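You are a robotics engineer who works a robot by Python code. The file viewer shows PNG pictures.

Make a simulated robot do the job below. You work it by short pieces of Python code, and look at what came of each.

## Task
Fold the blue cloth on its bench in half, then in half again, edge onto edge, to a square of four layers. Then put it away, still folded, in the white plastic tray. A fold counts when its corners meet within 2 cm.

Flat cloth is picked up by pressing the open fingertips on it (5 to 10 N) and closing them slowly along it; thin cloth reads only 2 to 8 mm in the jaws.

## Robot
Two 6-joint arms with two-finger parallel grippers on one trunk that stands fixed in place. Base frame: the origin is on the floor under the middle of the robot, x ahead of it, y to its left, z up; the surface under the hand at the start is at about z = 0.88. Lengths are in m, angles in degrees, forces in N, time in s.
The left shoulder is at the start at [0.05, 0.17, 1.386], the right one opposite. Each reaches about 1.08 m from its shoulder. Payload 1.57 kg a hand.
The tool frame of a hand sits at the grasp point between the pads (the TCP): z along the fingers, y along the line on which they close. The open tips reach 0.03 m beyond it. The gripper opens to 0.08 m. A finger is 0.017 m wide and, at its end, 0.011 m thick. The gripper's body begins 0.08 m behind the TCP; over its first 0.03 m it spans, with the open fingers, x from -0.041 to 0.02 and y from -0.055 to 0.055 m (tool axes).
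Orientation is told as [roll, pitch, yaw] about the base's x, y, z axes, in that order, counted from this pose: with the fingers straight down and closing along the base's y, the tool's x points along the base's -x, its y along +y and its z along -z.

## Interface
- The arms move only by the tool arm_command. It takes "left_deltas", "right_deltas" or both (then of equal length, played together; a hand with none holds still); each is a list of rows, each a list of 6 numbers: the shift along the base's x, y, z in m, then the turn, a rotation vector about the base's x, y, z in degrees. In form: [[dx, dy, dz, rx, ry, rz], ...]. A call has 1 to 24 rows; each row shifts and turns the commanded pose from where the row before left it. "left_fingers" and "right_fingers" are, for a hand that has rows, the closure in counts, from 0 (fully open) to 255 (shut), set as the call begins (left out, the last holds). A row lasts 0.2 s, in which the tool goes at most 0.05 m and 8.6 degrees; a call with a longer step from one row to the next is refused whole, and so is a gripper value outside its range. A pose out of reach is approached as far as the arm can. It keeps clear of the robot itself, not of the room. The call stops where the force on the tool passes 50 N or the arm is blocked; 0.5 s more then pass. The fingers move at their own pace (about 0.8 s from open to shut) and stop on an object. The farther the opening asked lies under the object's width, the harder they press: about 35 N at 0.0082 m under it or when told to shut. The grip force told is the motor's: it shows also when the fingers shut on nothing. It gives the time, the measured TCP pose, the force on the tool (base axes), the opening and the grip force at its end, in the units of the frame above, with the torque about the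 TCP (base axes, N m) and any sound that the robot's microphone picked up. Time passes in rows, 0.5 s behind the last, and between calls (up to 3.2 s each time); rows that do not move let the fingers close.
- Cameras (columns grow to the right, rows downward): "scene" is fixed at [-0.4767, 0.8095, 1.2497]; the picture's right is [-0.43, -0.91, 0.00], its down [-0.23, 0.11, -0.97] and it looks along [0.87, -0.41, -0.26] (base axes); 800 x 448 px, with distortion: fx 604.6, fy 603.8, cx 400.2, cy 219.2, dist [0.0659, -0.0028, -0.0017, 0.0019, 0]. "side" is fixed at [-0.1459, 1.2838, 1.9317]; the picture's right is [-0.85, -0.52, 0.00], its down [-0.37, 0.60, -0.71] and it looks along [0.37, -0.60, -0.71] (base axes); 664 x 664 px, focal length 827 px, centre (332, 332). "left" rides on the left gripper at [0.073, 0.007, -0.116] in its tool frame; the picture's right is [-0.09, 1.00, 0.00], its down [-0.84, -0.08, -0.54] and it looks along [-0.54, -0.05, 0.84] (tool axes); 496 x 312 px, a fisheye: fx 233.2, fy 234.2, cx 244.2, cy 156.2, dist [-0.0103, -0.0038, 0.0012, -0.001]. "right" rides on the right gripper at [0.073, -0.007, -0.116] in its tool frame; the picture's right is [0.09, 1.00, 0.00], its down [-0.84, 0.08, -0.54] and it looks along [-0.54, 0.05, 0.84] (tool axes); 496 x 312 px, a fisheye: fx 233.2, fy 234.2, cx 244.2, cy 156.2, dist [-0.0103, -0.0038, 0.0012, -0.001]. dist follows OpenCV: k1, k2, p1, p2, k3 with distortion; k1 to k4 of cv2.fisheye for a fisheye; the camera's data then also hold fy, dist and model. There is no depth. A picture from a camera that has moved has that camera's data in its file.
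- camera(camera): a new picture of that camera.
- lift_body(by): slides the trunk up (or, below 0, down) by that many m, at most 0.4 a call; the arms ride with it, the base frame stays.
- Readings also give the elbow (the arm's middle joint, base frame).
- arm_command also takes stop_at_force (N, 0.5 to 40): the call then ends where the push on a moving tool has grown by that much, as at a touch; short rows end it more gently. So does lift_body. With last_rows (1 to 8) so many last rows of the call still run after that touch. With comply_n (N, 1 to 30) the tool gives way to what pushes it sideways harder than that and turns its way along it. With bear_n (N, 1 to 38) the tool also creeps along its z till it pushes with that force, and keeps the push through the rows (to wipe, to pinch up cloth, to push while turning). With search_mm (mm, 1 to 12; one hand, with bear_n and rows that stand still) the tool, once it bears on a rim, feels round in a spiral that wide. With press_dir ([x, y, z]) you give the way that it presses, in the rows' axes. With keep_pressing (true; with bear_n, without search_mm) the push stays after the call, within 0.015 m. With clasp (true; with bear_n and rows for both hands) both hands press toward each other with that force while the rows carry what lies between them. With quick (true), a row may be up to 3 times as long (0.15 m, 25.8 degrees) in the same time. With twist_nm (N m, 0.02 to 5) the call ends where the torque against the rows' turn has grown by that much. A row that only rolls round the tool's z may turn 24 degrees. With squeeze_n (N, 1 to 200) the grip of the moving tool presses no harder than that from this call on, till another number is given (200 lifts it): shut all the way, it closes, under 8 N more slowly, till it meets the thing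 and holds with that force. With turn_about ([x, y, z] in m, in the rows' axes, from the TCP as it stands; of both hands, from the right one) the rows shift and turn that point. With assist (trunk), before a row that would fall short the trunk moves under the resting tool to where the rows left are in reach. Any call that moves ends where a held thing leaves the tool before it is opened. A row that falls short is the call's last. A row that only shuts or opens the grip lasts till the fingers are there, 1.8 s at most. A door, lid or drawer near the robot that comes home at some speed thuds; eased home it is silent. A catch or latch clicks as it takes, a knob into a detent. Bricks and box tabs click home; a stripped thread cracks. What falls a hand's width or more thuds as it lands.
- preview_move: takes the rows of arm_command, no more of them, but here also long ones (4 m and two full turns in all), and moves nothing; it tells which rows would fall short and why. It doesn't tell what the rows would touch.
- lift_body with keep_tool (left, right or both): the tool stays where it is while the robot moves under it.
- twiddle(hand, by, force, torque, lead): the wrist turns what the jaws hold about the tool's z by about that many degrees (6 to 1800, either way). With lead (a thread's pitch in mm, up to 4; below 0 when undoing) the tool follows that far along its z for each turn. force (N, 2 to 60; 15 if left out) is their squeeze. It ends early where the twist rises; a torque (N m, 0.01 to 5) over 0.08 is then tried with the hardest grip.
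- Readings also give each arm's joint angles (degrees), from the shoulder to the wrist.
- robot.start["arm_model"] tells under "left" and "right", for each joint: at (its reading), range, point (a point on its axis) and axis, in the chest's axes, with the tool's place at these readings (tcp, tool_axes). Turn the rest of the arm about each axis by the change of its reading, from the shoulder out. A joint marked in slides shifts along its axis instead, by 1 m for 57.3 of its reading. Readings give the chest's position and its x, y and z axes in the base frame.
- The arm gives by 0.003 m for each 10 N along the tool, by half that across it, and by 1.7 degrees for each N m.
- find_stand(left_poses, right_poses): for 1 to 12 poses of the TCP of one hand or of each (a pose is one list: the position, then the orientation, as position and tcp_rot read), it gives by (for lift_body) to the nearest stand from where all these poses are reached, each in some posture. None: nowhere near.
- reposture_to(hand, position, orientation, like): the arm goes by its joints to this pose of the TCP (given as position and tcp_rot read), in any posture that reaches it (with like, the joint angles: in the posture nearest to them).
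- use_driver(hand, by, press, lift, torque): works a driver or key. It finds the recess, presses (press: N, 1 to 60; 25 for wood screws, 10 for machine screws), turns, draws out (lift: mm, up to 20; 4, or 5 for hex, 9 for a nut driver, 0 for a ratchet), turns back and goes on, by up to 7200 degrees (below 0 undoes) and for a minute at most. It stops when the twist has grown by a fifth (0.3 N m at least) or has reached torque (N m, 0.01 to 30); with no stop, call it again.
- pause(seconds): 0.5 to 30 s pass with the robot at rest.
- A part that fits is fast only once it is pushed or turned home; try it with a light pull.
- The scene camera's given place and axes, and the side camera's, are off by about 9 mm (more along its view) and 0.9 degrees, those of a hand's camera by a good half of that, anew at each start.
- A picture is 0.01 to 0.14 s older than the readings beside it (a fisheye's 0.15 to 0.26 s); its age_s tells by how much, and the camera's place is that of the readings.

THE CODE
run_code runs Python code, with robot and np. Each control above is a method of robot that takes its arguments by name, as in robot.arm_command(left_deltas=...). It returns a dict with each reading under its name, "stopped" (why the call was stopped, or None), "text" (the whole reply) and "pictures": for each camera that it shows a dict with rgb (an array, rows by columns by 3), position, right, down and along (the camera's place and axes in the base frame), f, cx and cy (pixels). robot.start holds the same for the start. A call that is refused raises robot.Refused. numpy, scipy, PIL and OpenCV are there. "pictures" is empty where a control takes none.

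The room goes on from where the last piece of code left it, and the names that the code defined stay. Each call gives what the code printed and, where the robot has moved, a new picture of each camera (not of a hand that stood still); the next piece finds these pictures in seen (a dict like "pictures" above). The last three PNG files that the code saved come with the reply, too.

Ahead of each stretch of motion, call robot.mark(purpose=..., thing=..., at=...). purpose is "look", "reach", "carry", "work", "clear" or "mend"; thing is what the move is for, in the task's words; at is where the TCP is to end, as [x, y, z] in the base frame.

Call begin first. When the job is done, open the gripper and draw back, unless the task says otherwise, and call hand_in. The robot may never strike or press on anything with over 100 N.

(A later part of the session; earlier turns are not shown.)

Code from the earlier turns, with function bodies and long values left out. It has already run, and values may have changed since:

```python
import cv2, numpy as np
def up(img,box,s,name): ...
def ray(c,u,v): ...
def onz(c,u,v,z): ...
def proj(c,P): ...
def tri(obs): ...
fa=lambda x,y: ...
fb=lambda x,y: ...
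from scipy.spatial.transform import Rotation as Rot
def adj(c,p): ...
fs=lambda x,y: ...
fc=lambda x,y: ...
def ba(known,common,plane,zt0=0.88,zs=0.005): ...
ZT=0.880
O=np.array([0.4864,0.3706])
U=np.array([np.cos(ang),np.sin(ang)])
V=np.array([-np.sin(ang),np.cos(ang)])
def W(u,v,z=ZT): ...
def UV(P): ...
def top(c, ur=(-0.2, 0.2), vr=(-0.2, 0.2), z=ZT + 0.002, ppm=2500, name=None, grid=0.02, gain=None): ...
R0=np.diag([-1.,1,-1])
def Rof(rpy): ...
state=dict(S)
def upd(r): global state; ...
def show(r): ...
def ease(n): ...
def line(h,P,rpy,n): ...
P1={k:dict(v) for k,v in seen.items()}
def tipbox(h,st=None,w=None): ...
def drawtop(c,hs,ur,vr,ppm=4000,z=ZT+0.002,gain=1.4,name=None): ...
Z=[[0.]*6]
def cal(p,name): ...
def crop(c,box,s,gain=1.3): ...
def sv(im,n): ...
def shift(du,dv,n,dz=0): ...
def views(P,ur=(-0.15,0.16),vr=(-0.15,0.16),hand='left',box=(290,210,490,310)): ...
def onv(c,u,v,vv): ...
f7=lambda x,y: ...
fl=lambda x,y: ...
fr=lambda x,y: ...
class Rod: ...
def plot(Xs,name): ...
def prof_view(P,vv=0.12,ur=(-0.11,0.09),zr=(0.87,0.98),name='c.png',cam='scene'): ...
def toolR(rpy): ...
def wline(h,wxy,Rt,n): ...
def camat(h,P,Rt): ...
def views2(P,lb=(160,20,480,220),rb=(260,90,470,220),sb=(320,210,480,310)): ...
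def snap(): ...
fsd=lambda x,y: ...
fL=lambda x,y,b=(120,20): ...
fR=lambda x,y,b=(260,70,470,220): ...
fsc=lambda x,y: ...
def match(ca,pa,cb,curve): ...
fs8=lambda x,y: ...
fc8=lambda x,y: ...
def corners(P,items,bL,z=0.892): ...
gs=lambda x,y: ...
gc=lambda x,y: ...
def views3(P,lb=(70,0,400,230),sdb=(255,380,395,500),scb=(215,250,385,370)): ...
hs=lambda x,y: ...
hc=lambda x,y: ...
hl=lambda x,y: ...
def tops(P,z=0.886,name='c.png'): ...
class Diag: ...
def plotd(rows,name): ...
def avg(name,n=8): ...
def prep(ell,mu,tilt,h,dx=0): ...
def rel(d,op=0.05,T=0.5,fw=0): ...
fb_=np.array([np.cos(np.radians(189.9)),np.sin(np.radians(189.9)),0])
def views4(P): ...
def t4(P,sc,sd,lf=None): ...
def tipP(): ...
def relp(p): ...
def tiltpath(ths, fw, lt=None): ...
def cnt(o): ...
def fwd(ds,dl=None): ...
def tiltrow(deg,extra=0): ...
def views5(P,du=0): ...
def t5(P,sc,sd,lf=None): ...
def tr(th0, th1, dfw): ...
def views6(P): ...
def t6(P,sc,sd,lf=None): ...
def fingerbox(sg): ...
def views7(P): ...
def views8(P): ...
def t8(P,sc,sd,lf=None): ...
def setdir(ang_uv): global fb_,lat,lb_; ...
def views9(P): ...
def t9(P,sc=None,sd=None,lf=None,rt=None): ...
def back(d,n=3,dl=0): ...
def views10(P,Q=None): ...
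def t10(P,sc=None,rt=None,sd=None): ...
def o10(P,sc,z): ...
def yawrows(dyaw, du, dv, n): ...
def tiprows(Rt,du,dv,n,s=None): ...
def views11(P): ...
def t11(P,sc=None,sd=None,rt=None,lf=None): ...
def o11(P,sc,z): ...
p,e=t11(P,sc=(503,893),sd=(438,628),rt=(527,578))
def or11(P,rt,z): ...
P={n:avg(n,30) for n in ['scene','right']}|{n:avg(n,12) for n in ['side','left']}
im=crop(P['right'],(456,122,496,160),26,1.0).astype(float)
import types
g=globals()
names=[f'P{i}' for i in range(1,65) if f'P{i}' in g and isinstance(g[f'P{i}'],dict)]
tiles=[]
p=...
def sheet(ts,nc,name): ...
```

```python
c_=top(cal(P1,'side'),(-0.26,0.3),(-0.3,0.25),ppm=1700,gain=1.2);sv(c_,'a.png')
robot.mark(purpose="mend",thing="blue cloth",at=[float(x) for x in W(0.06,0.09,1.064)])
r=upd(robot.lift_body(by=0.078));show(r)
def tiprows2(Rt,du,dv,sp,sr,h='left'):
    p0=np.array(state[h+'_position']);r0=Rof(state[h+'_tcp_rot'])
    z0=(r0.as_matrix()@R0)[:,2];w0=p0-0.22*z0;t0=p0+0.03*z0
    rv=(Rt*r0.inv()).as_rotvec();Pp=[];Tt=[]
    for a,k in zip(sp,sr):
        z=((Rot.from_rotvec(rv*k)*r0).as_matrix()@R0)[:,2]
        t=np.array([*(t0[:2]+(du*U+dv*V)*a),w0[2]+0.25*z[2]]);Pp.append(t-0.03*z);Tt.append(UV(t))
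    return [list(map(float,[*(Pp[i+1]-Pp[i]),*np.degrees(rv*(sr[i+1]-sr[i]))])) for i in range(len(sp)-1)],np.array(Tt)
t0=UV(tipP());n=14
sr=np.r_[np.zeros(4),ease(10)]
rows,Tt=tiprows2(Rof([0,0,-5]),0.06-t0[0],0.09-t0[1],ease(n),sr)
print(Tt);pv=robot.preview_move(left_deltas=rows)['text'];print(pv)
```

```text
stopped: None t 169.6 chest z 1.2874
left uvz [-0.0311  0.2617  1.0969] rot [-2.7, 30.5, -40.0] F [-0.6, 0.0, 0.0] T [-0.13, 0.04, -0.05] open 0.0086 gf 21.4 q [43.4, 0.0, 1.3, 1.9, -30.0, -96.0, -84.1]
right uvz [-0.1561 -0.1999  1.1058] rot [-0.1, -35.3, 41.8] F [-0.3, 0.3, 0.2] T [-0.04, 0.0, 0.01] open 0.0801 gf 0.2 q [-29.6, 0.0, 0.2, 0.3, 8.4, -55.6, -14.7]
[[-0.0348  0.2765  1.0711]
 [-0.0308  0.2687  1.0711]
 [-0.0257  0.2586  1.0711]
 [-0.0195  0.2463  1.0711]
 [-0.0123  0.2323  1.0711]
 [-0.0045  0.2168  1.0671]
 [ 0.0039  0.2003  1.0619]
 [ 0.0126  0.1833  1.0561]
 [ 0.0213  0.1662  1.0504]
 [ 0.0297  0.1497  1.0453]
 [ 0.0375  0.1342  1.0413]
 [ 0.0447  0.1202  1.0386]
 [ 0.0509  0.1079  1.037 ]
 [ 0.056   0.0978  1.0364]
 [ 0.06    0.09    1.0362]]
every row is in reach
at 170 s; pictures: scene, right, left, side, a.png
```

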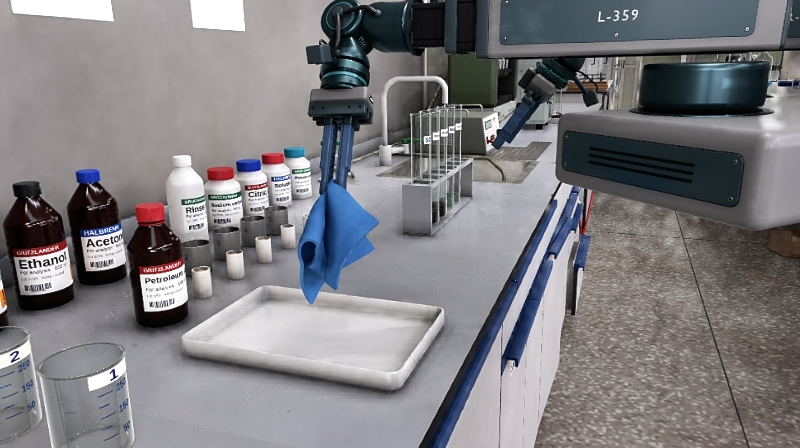

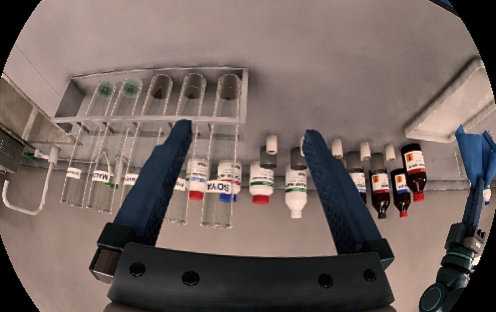

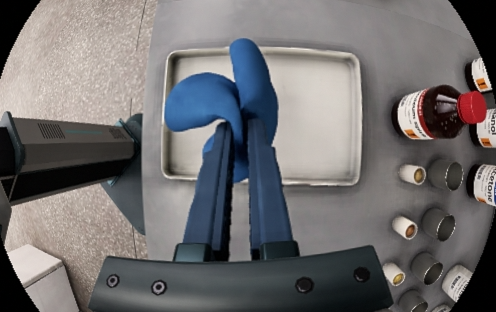

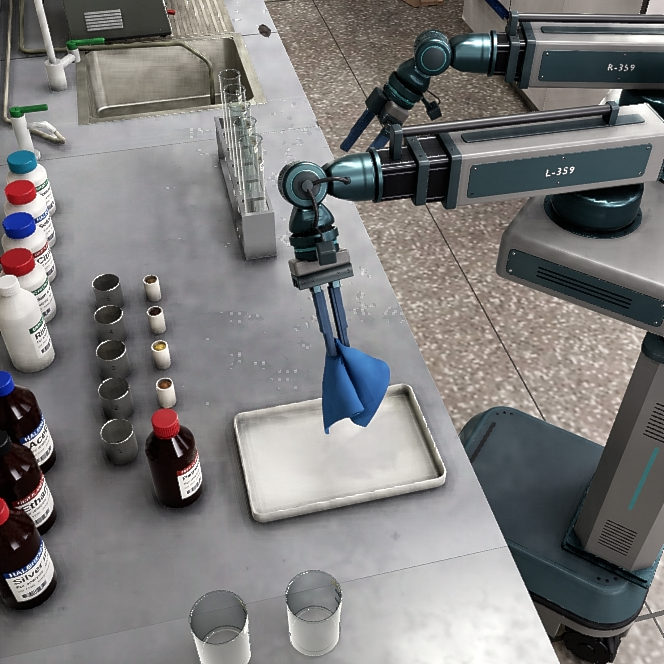

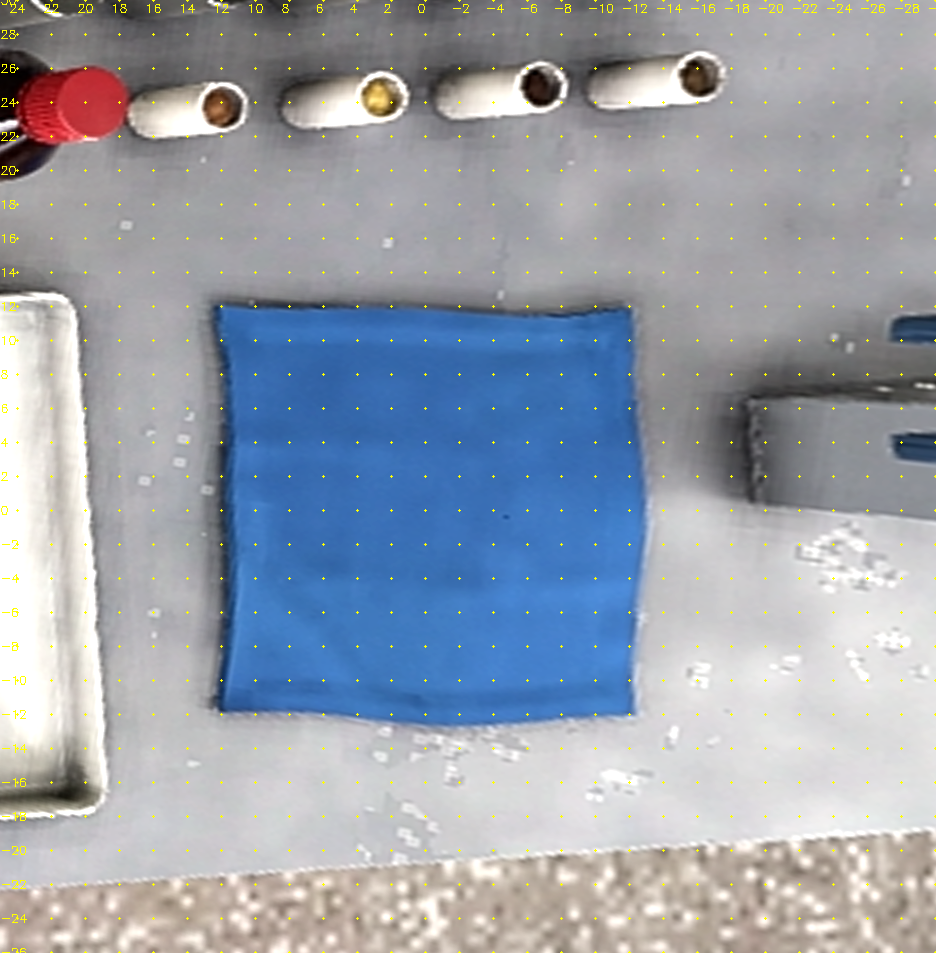

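```python
r=upd(robot.arm_command(left_deltas=rows));show(r);print(UV(tipP()))
P={n:avg(n,8) for n in ['scene','side','left','right']}
def vw(P,c=None,rad=0.12,name='a.png',cams=('scene','side','right','left'),size=620,gain=1.4):
    """crops centred on world point c; returns boxes for reading pixels back"""
    c=tipP()-[0,0,0.07] if c is None else np.array(c)
    global VB;VB={};ims=[]
    for i,n in enumerate(cams):
        cam=cal(P,n) if n in('scene','side') else P[n]
        px=pj(cam,c);h=int(np.clip(rad*cam['f']/np.linalg.norm(c-np.array(cam['position'])),20,155))
        H,Wd=cam['rgb'].shape[:2]
        x0=int(np.clip(px[0]-h,0,Wd-2*h));y0=int(np.clip(px[1]-h,0,H-2*h));s=size/(2*h)
        im=cv2.resize(np.ascontiguousarray(cam['rgb'][y0:y0+2*h,x0:x0+2*h]),(size,size),interpolation=cv2.INTER_CUBIC)
        ims.append(np.clip(im*float(gain),0,255).astype(np.uint8));VB[n]=(cam,x0,y0,s,(i%2)*size,(i//2)*size)
    sv(np.vstack([np.hstack(ims[i:i+2]) for i in range(0,len(ims),2)]),name)
def pj(c,p):
    Q=np.array(p)-np.array(c['position'])
    if c.get('model')=='fisheye': return proj(c,np.array([p]))[0]
    X=Q@np.array(c['right'])/(Q@np.array(c['along']));Y=Q@np.array(c['down'])/(Q@np.array(c['along']))
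    if c.get('model')=='radial':
        k=c['dist'];r2=X*X+Y*Y;f=1+k[0]*r2+k[1]*r2*r2
        return np.array([c['f']*(X*f+2*k[2]*X*Y+k[3]*(r2+2*X*X))+c['cx'],c['fy']*(Y*f+k[2]*(r2+2*Y*Y)+2*k[3]*X*Y)+c['cy']])
    return np.array([c['f']*X+c['cx'],c['f']*Y+c['cy']])
def ob(n,q):
    cam,x0,y0,s,ox,oy=VB[n];return (cam,x0+(q[0]-ox+0.5)/s-0.5,y0+(q[1]-oy+0.5)/s-0.5)
def tv(**k):
    p,e=tri([ob(n,q) for n,q in k.items()]);return UV(p),e
def ov(n,q,z): return UV(onz(*ob(n,q),z))
vw(P)
```

```text
stopped: None t 173.4 chest z 1.2875
left uvz [0.06   0.0901 1.0659] rot [-0.1, 0.1, -4.7] F [-0.4, 0.2, -0.2] T [0.01, 0.0, -0.1] open 0.0086 gf 20.6 q [36.1, 0.0, 3.2, 3.7, 0.1, -90.0, -41.0]
right uvz [-0.156  -0.2     1.1059] rot [-0.1, -35.3, 41.8] F [-0.2, -0.3, -0.5] T [0.03, -0.02, -0.02] open 0.0801 gf 0.1 q [-29.6, 0.0, 0.2, 0.3, 8.4, -55.6, -14.7]
[0.0599 0.0901 1.0359]
at 175 s; pictures: scene, left, side, a.png
```

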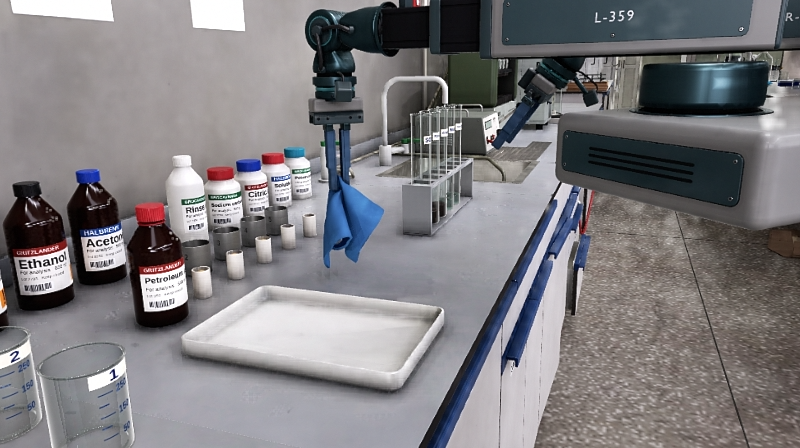

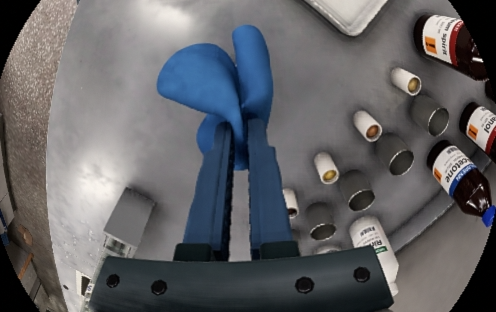

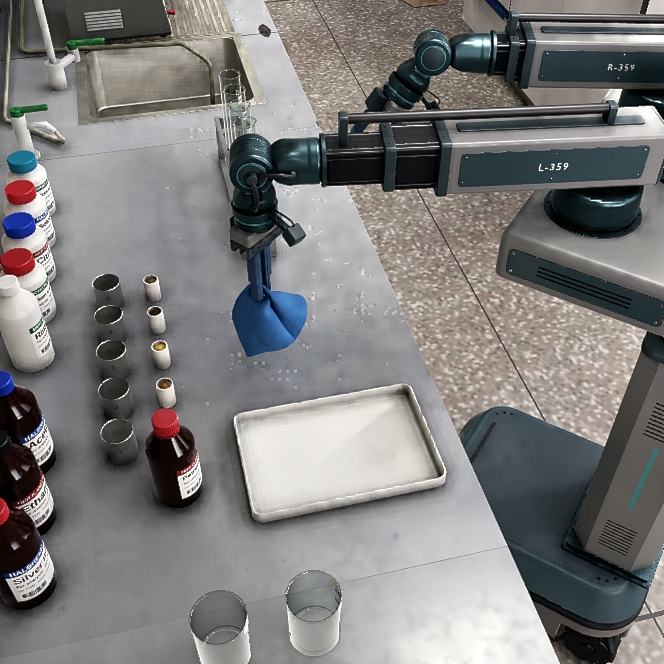

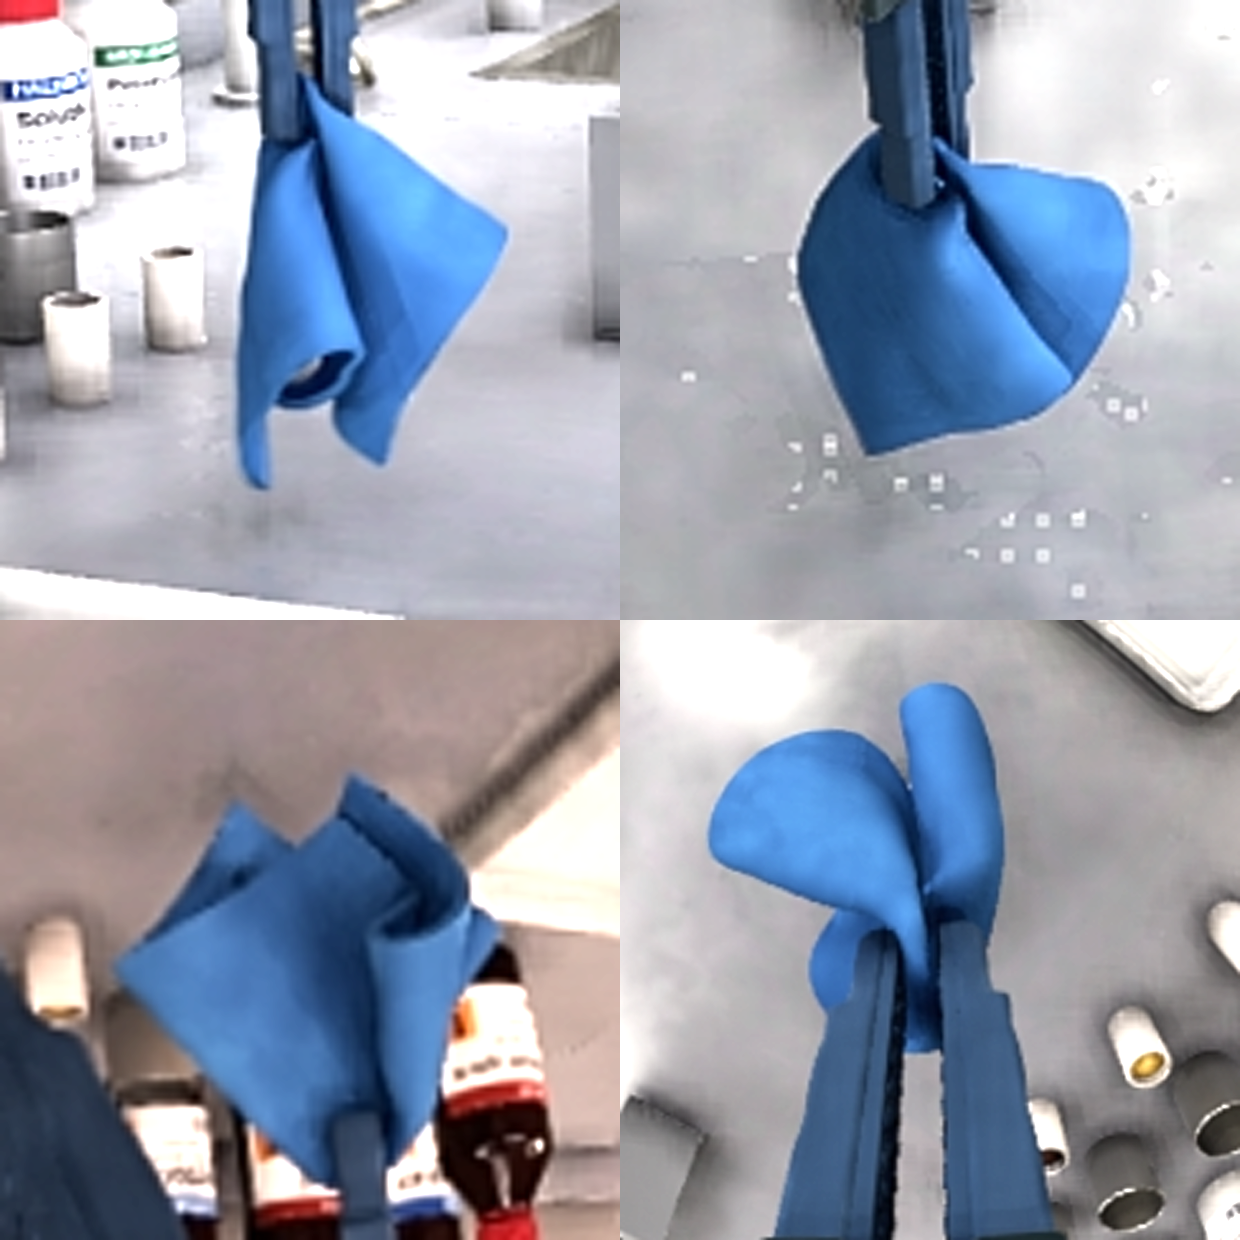

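```python
print(tv(scene=(262,490),side=(868,455),right=(235,800)),tv(scene=(383,465),right=(352,775)))
setdir(218)
robot.mark(purpose="mend",thing="blue cloth",at=[float(x) for x in W(-0.035,0.015,0.93)])
def fw_(d,n=3): return fwd(d*np.diff(ease(n)))
r=upd(robot.lift_body(by=-0.02))
r=upd(robot.arm_command(left_deltas=fw_(0.04,4)))
r=upd(robot.lift_body(by=-0.024))
r=upd(robot.arm_command(left_deltas=fw_(0.035,3)));show(r);print(UV(tipP()))
P={n:avg(n,6) for n in ['scene','side','left','right']}
vw(P)
```

```text
(array([0.089 , 0.0876, 0.891 ]), [0.0015, 0.0008, 0.0011]) (array([0.0279, 0.0997, 0.9135]), [0.0013, 0.0013])
stopped: None t 179.1 chest z 1.2429
left uvz [-0.      0.0441  1.0234] rot [0.1, 0.0, -4.8] F [0.4, -0.8, -0.7] T [0.03, 0.03, -0.14] open 0.0086 gf 20.7 q [29.9, 0.0, 1.7, 2.2, 0.0, -89.9, -34.8]
right uvz [-0.1559 -0.2005  1.0622] rot [-0.1, -35.2, 41.8] F [0.1, -0.1, 0.8] T [0.02, -0.01, 0.01] open 0.0801 gf 0.0 q [-29.5, 0.0, 0.2, 0.3, 8.5, -55.6, -14.9]
[0.     0.0442 0.9934]
at 180 s; pictures: scene, right, left, side, a.png
```

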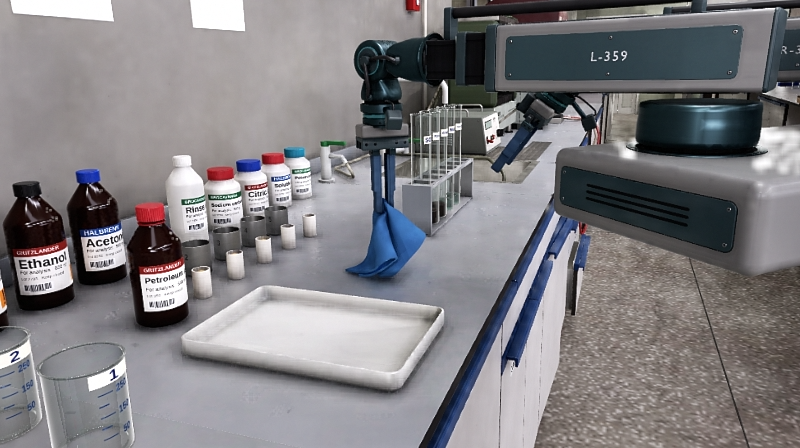

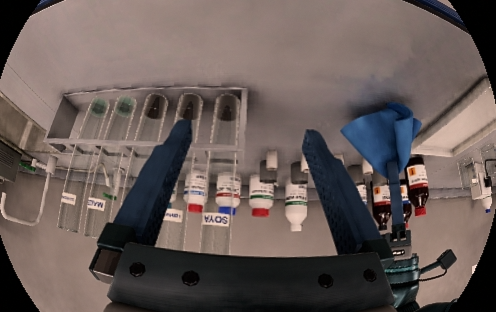

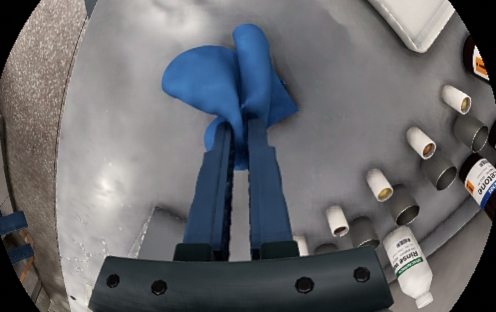

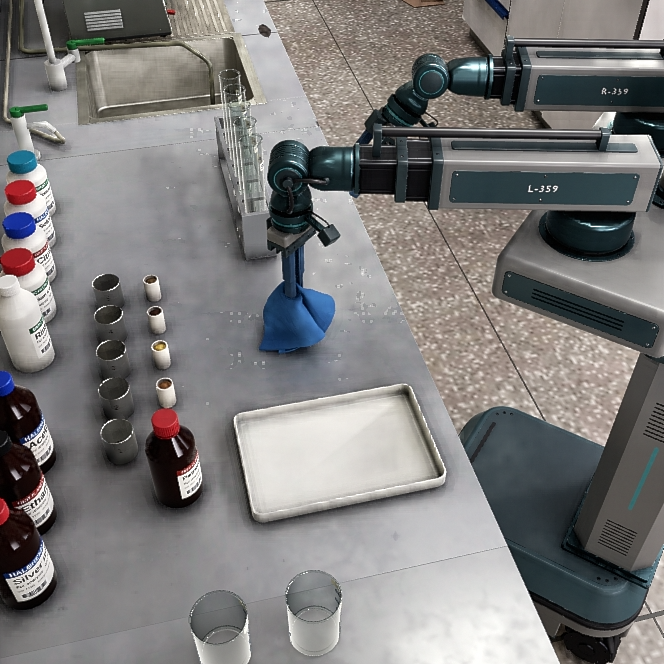

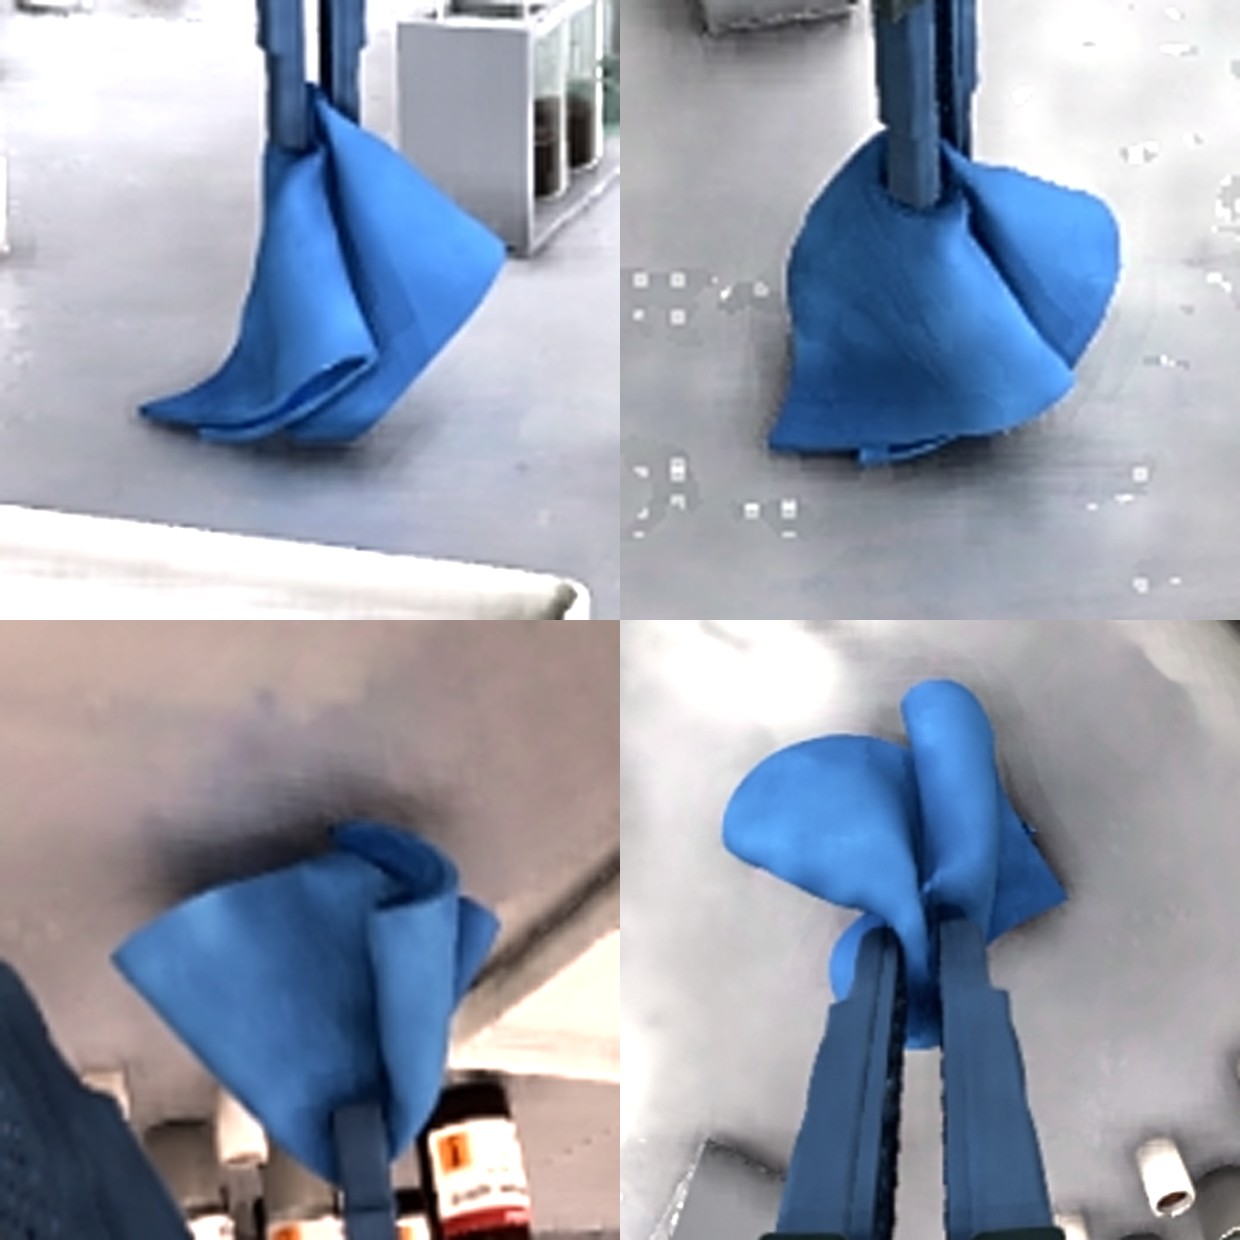

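```python
print(tv(scene=(138,410),side=(770,446),left=(1068,897)),tv(scene=(200,437),side=(862,461),left=(1036,831)))
r=upd(robot.lift_body(by=-0.04))
r=upd(robot.arm_command(left_deltas=fw_(0.036,3)))
r=upd(robot.lift_body(by=-0.04))
r=upd(robot.arm_command(left_deltas=fw_(0.012,2)+Z*2,left_fingers=cnt(0.04)));show(r);print(UV(tipP()))
r=upd(robot.lift_body(by=0.04));show(r)
P={n:avg(n,6) for n in ['scene','side','left','right']}
vw(P,W(0.01,0.05,0.9),0.14)
```

```text
(array([0.0678, 0.0637, 0.8815]), [0.001, 0.0003, 0.0008]) (array([0.034 , 0.0771, 0.8801]), [0.0008, 0.0007, 0.0001])
stopped: None t 183.6 chest z 1.1643
left uvz [-0.0382  0.0157  0.9434] rot [0.0, 0.0, -4.8] F [-0.3, -1.1, -0.4] T [0.02, 0.01, 0.03] open 0.0396 gf 0.0 q [25.2, 0.0, 0.9, 1.3, 0.1, -90.0, -30.1]
right uvz [-0.1566 -0.2016  0.9834] rot [-0.1, -35.3, 41.8] F [0.6, -0.4, 0.7] T [-0.02, 0.01, 0.01] open 0.0801 gf 0.1 q [-29.5, 0.0, 0.2, 0.3, 8.4, -55.6, -14.8]
[-0.0382  0.0157  0.9134]
stopped: None t 184.7 chest z 1.2037
left uvz [-0.0378  0.0159  0.9831] rot [-0.1, 0.0, -4.8] F [-0.2, -0.4, 0.0] T [0.01, 0.0, -0.02] open 0.0396 gf 0.0 q [25.2, 0.0, 0.9, 1.4, 0.1, -90.0, -30.1]
right uvz [-0.1559 -0.2003  1.0227] rot [-0.1, -35.2, 41.8] F [0.3, -0.4, -0.2] T [-0.02, 0.01, 0.02] open 0.0801 gf 0.0 q [-29.6, 0.0, 0.3, 0.3, 8.4, -55.6, -14.8]
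at 185 s; pictures: scene, right, left, side, a.png
```

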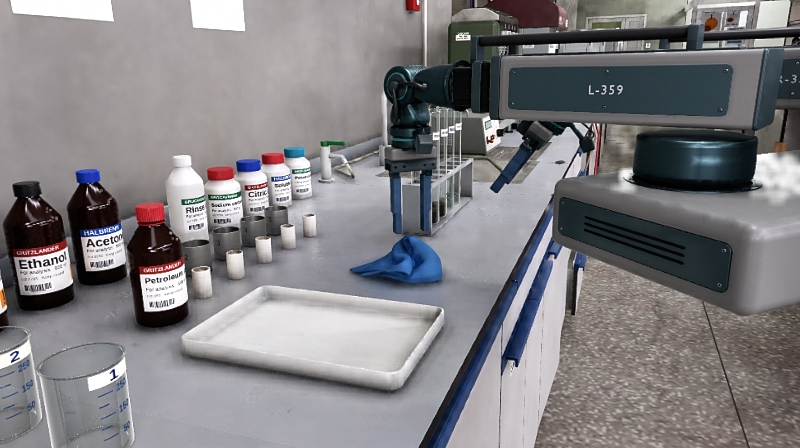

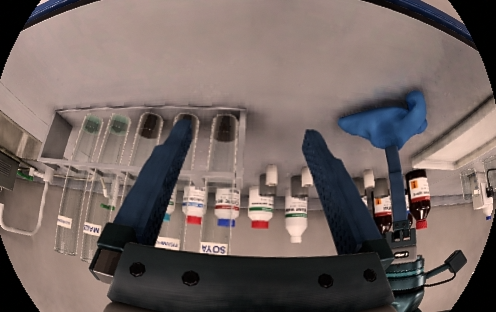

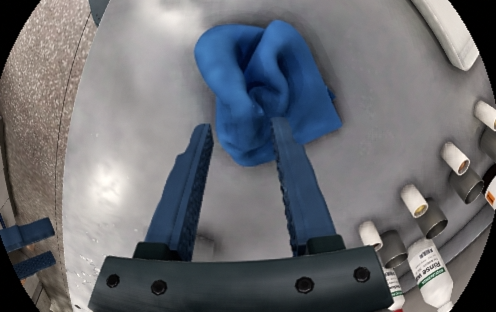

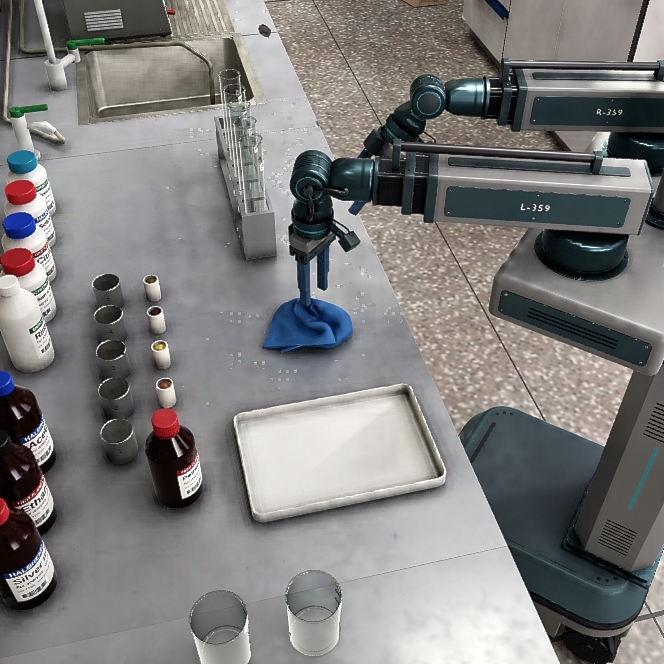

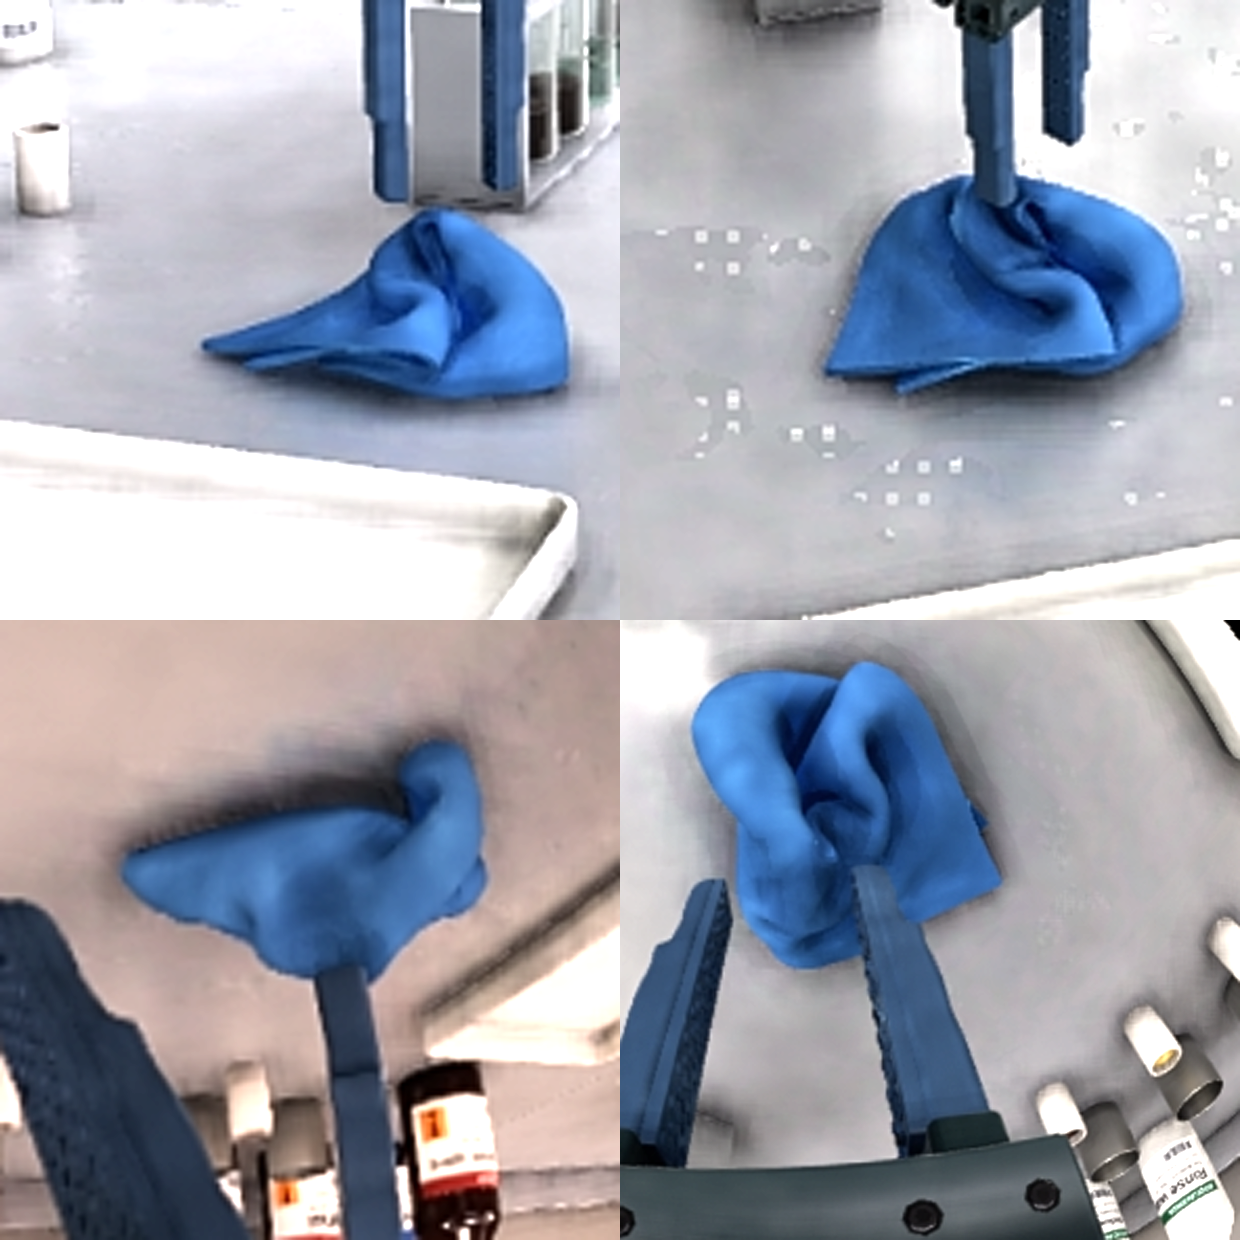

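```python
print('c1',tv(scene=(202,346),side=(825,373),left=(1001,880)))
print('c2',tv(scene=(246,366),side=(899,391),left=(987,823)))
print('top',tv(scene=(440,208),right=(345,978)),tv(scene=(440,208),side=(1015,190)))
a=top(P['left'],(-0.08,0.11),(-0.04,0.14),z=0.882,ppm=4500,gain=1.6,grid=0.01);b=top(cal(P,'side'),(-0.08,0.11),(-0.04,0.14),z=0.882,ppm=4500,gain=1.4,grid=0.01)
sv(np.hstack([a,b]),'b.png')
```

```text
c1 (array([0.0611, 0.0608, 0.8811]), [0.0003, 0.0004, 0.0006])
c2 (array([0.0306, 0.0768, 0.8812]), [0.0003, 0.0007, 0.0006])
top (array([-0.0382,  0.0194,  0.9455]), [0.0002, 0.0002]) (array([-0.0345,  0.0171,  0.9425]), [0.0032, 0.0032])
at 185 s; pictures: b.png
```

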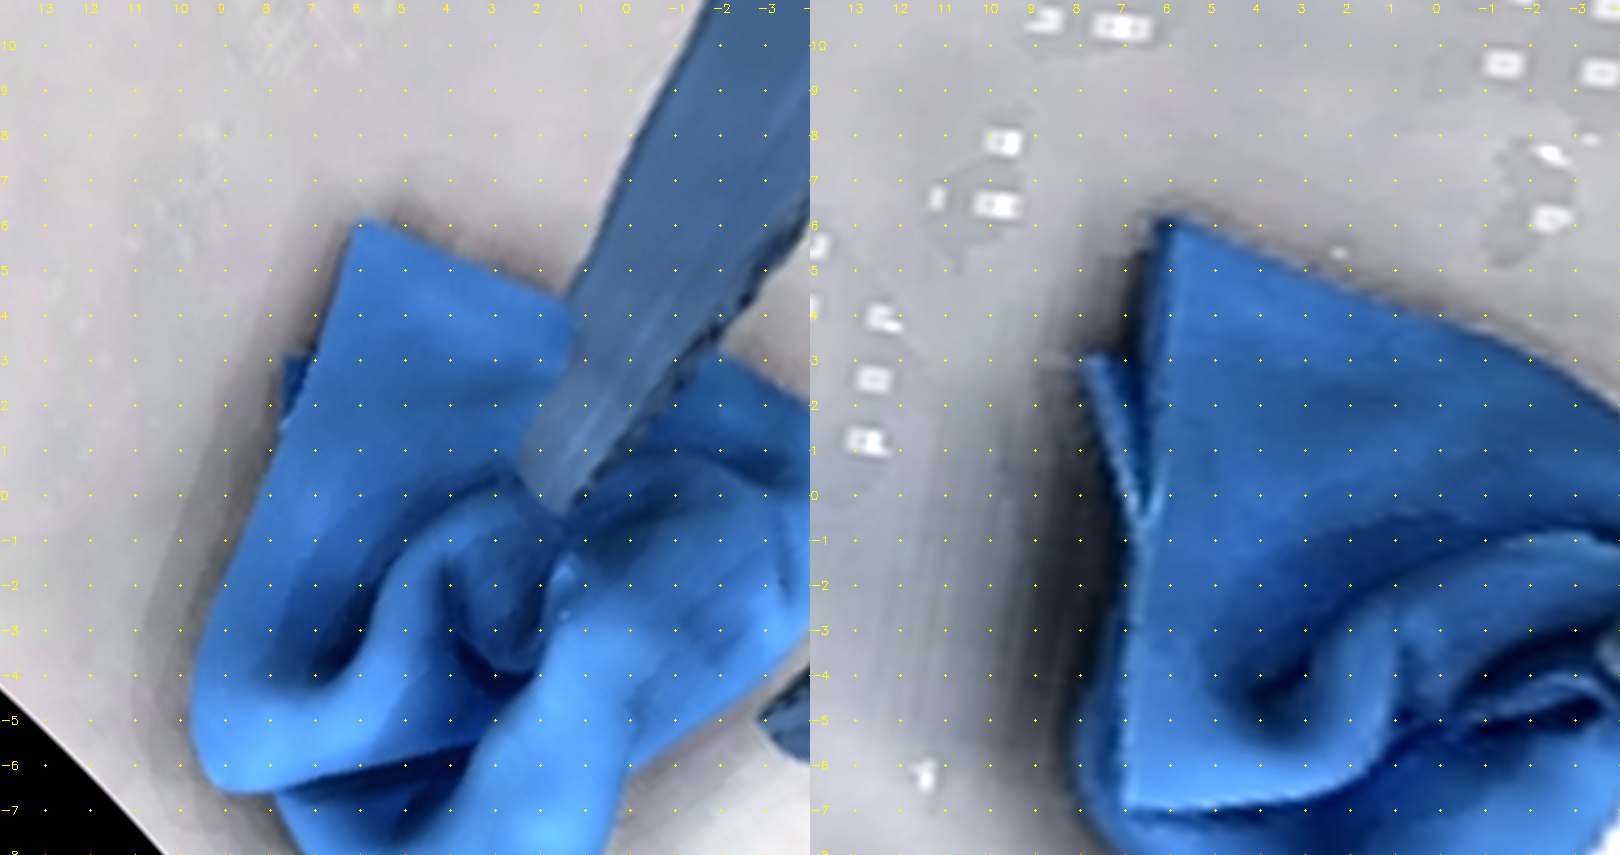

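```python
tg=np.array([0.0427,0.043]);t0=UV(tipP())
robot.mark(purpose="mend",thing="blue cloth",at=[float(x) for x in W(*tg,0.912)])
r=upd(robot.arm_command(left_deltas=shift(tg[0]-t0[0],tg[1]-t0[1],5),left_fingers=cnt(0.033)))
r=upd(robot.lift_body(by=-0.055));show(r);print(UV(tipP()))
P={n:avg(n,6) for n in ['scene','side','left','right']}
vw(P,W(0.04,0.045,0.89),0.07)
a=top(P['left'],(-0.02,0.10),(-0.01,0.11),z=0.882,ppm=6000,gain=1.6,grid=0.01)
fb_old=fb_.copy()
for sg in(1,-1):
    q=np.array([[(0.11-UV(p)[1])*6000,(0.10-UV(p)[0])*6000] for p in fingerbox(sg)]).astype(np.int32);cv2.polylines(a,[q],True,(255,0,0),1)
sv(a,'b.png')
```

```text
stopped: None t 187.3 chest z 1.1487
left uvz [0.0414 0.0418 0.9285] rot [-0.1, 0.0, -4.8] F [0.6, -0.1, 0.3] T [0.03, -0.04, 0.01] open 0.0325 gf 0.1 q [30.6, 0.0, 2.9, 3.4, 0.1, -90.1, -35.5]
right uvz [-0.1562 -0.1996  0.9685] rot [-0.1, -35.2, 41.8] F [-0.5, 0.5, 0.1] T [0.01, 0.03, -0.04] open 0.0801 gf 0.0 q [-29.6, 0.0, 0.3, 0.3, 8.3, -55.7, -14.7]
[0.0413 0.0417 0.8985]
at 187 s; pictures: scene, right, left, side, a.png, b.png
```

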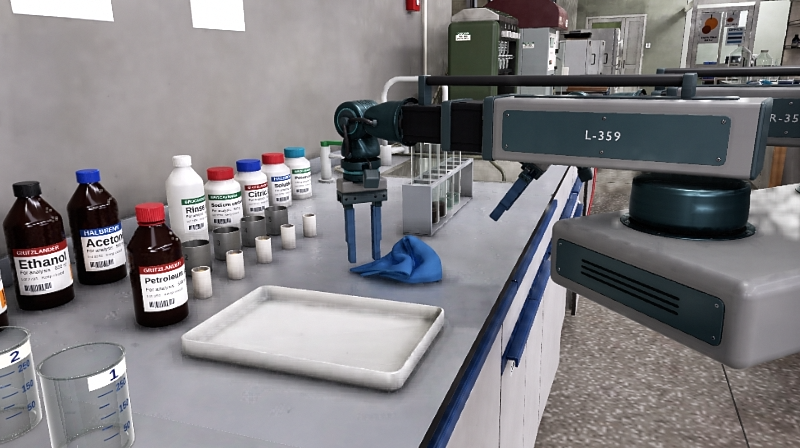

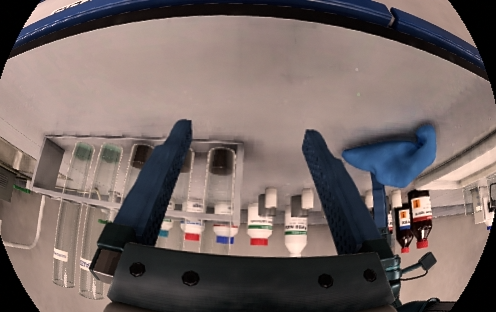

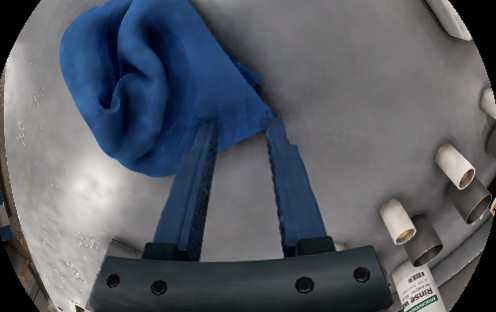

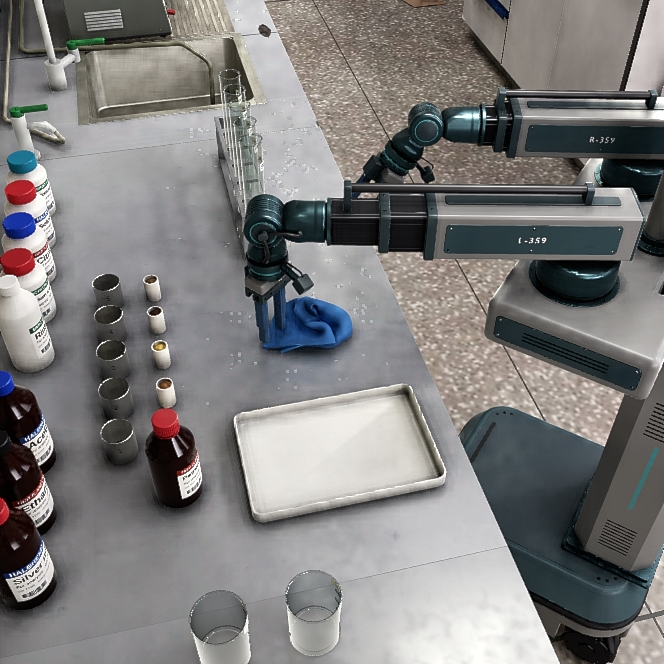

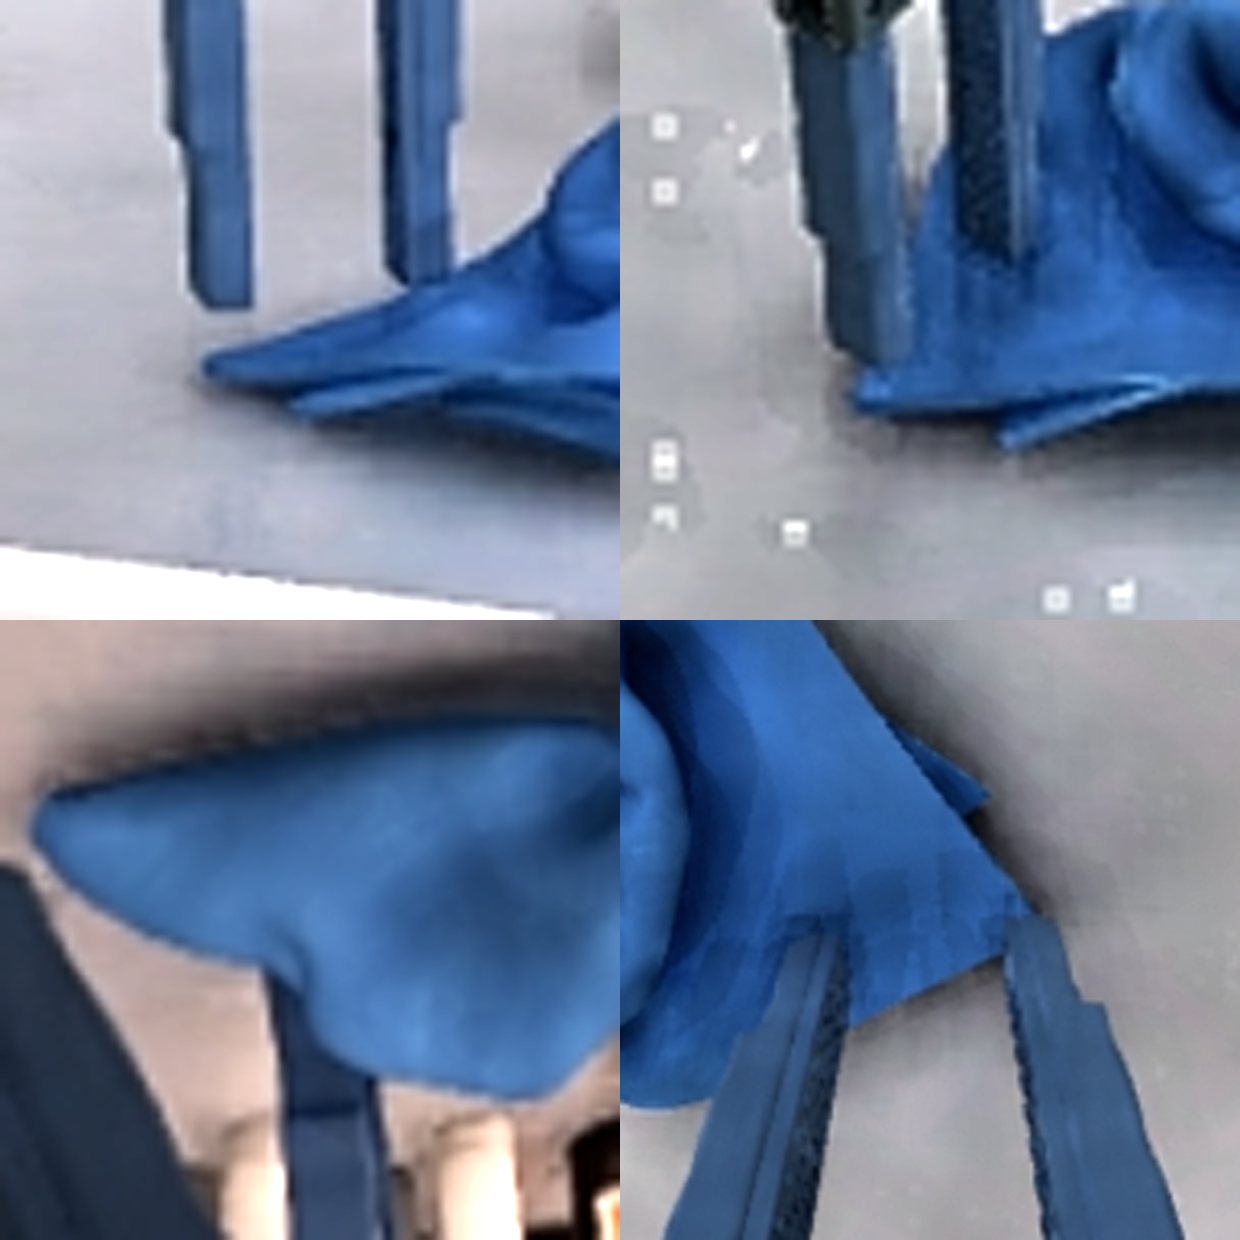

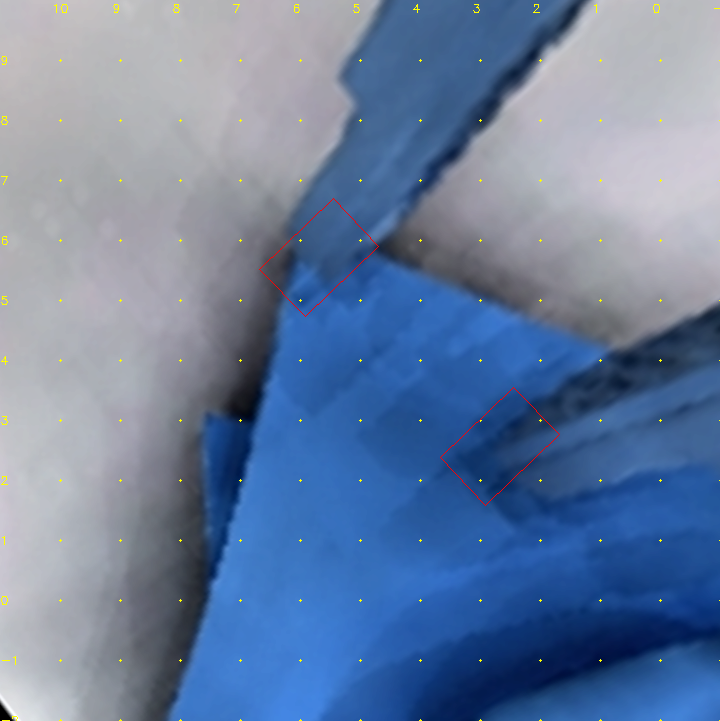

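```python
r=upd(robot.lift_body(by=-0.022,stop_at_force=5));show(r);print(UV(tipP()))
P={n:avg(n,4) for n in ['scene','side','left','right']}
vw(P,W(0.04,0.045,0.89),0.07)
```

```text
stopped: the force on the tool changed by as much as was asked; the commanded pose is now the measured one t 188.9 chest z 1.1357
left uvz [0.0429 0.0434 0.9153] rot [-0.6, 0.2, -4.8] F [0.6, 0.2, 6.6] T [-0.14, 0.08, 0.0] open 0.0325 gf 0.0 q [30.7, 0.0, 3.0, 3.5, 0.4, -90.4, -35.6]
right uvz [-0.1563 -0.1999  0.9556] rot [-0.1, -35.2, 41.8] F [0.6, 0.5, 0.4] T [0.0, 0.03, 0.02] open 0.0801 gf 0.0 q [-29.6, 0.0, 0.3, 0.3, 8.4, -55.6, -14.7]
[0.0426 0.0432 0.8853]
at 189 s; pictures: scene, right, left, side, a.png
```

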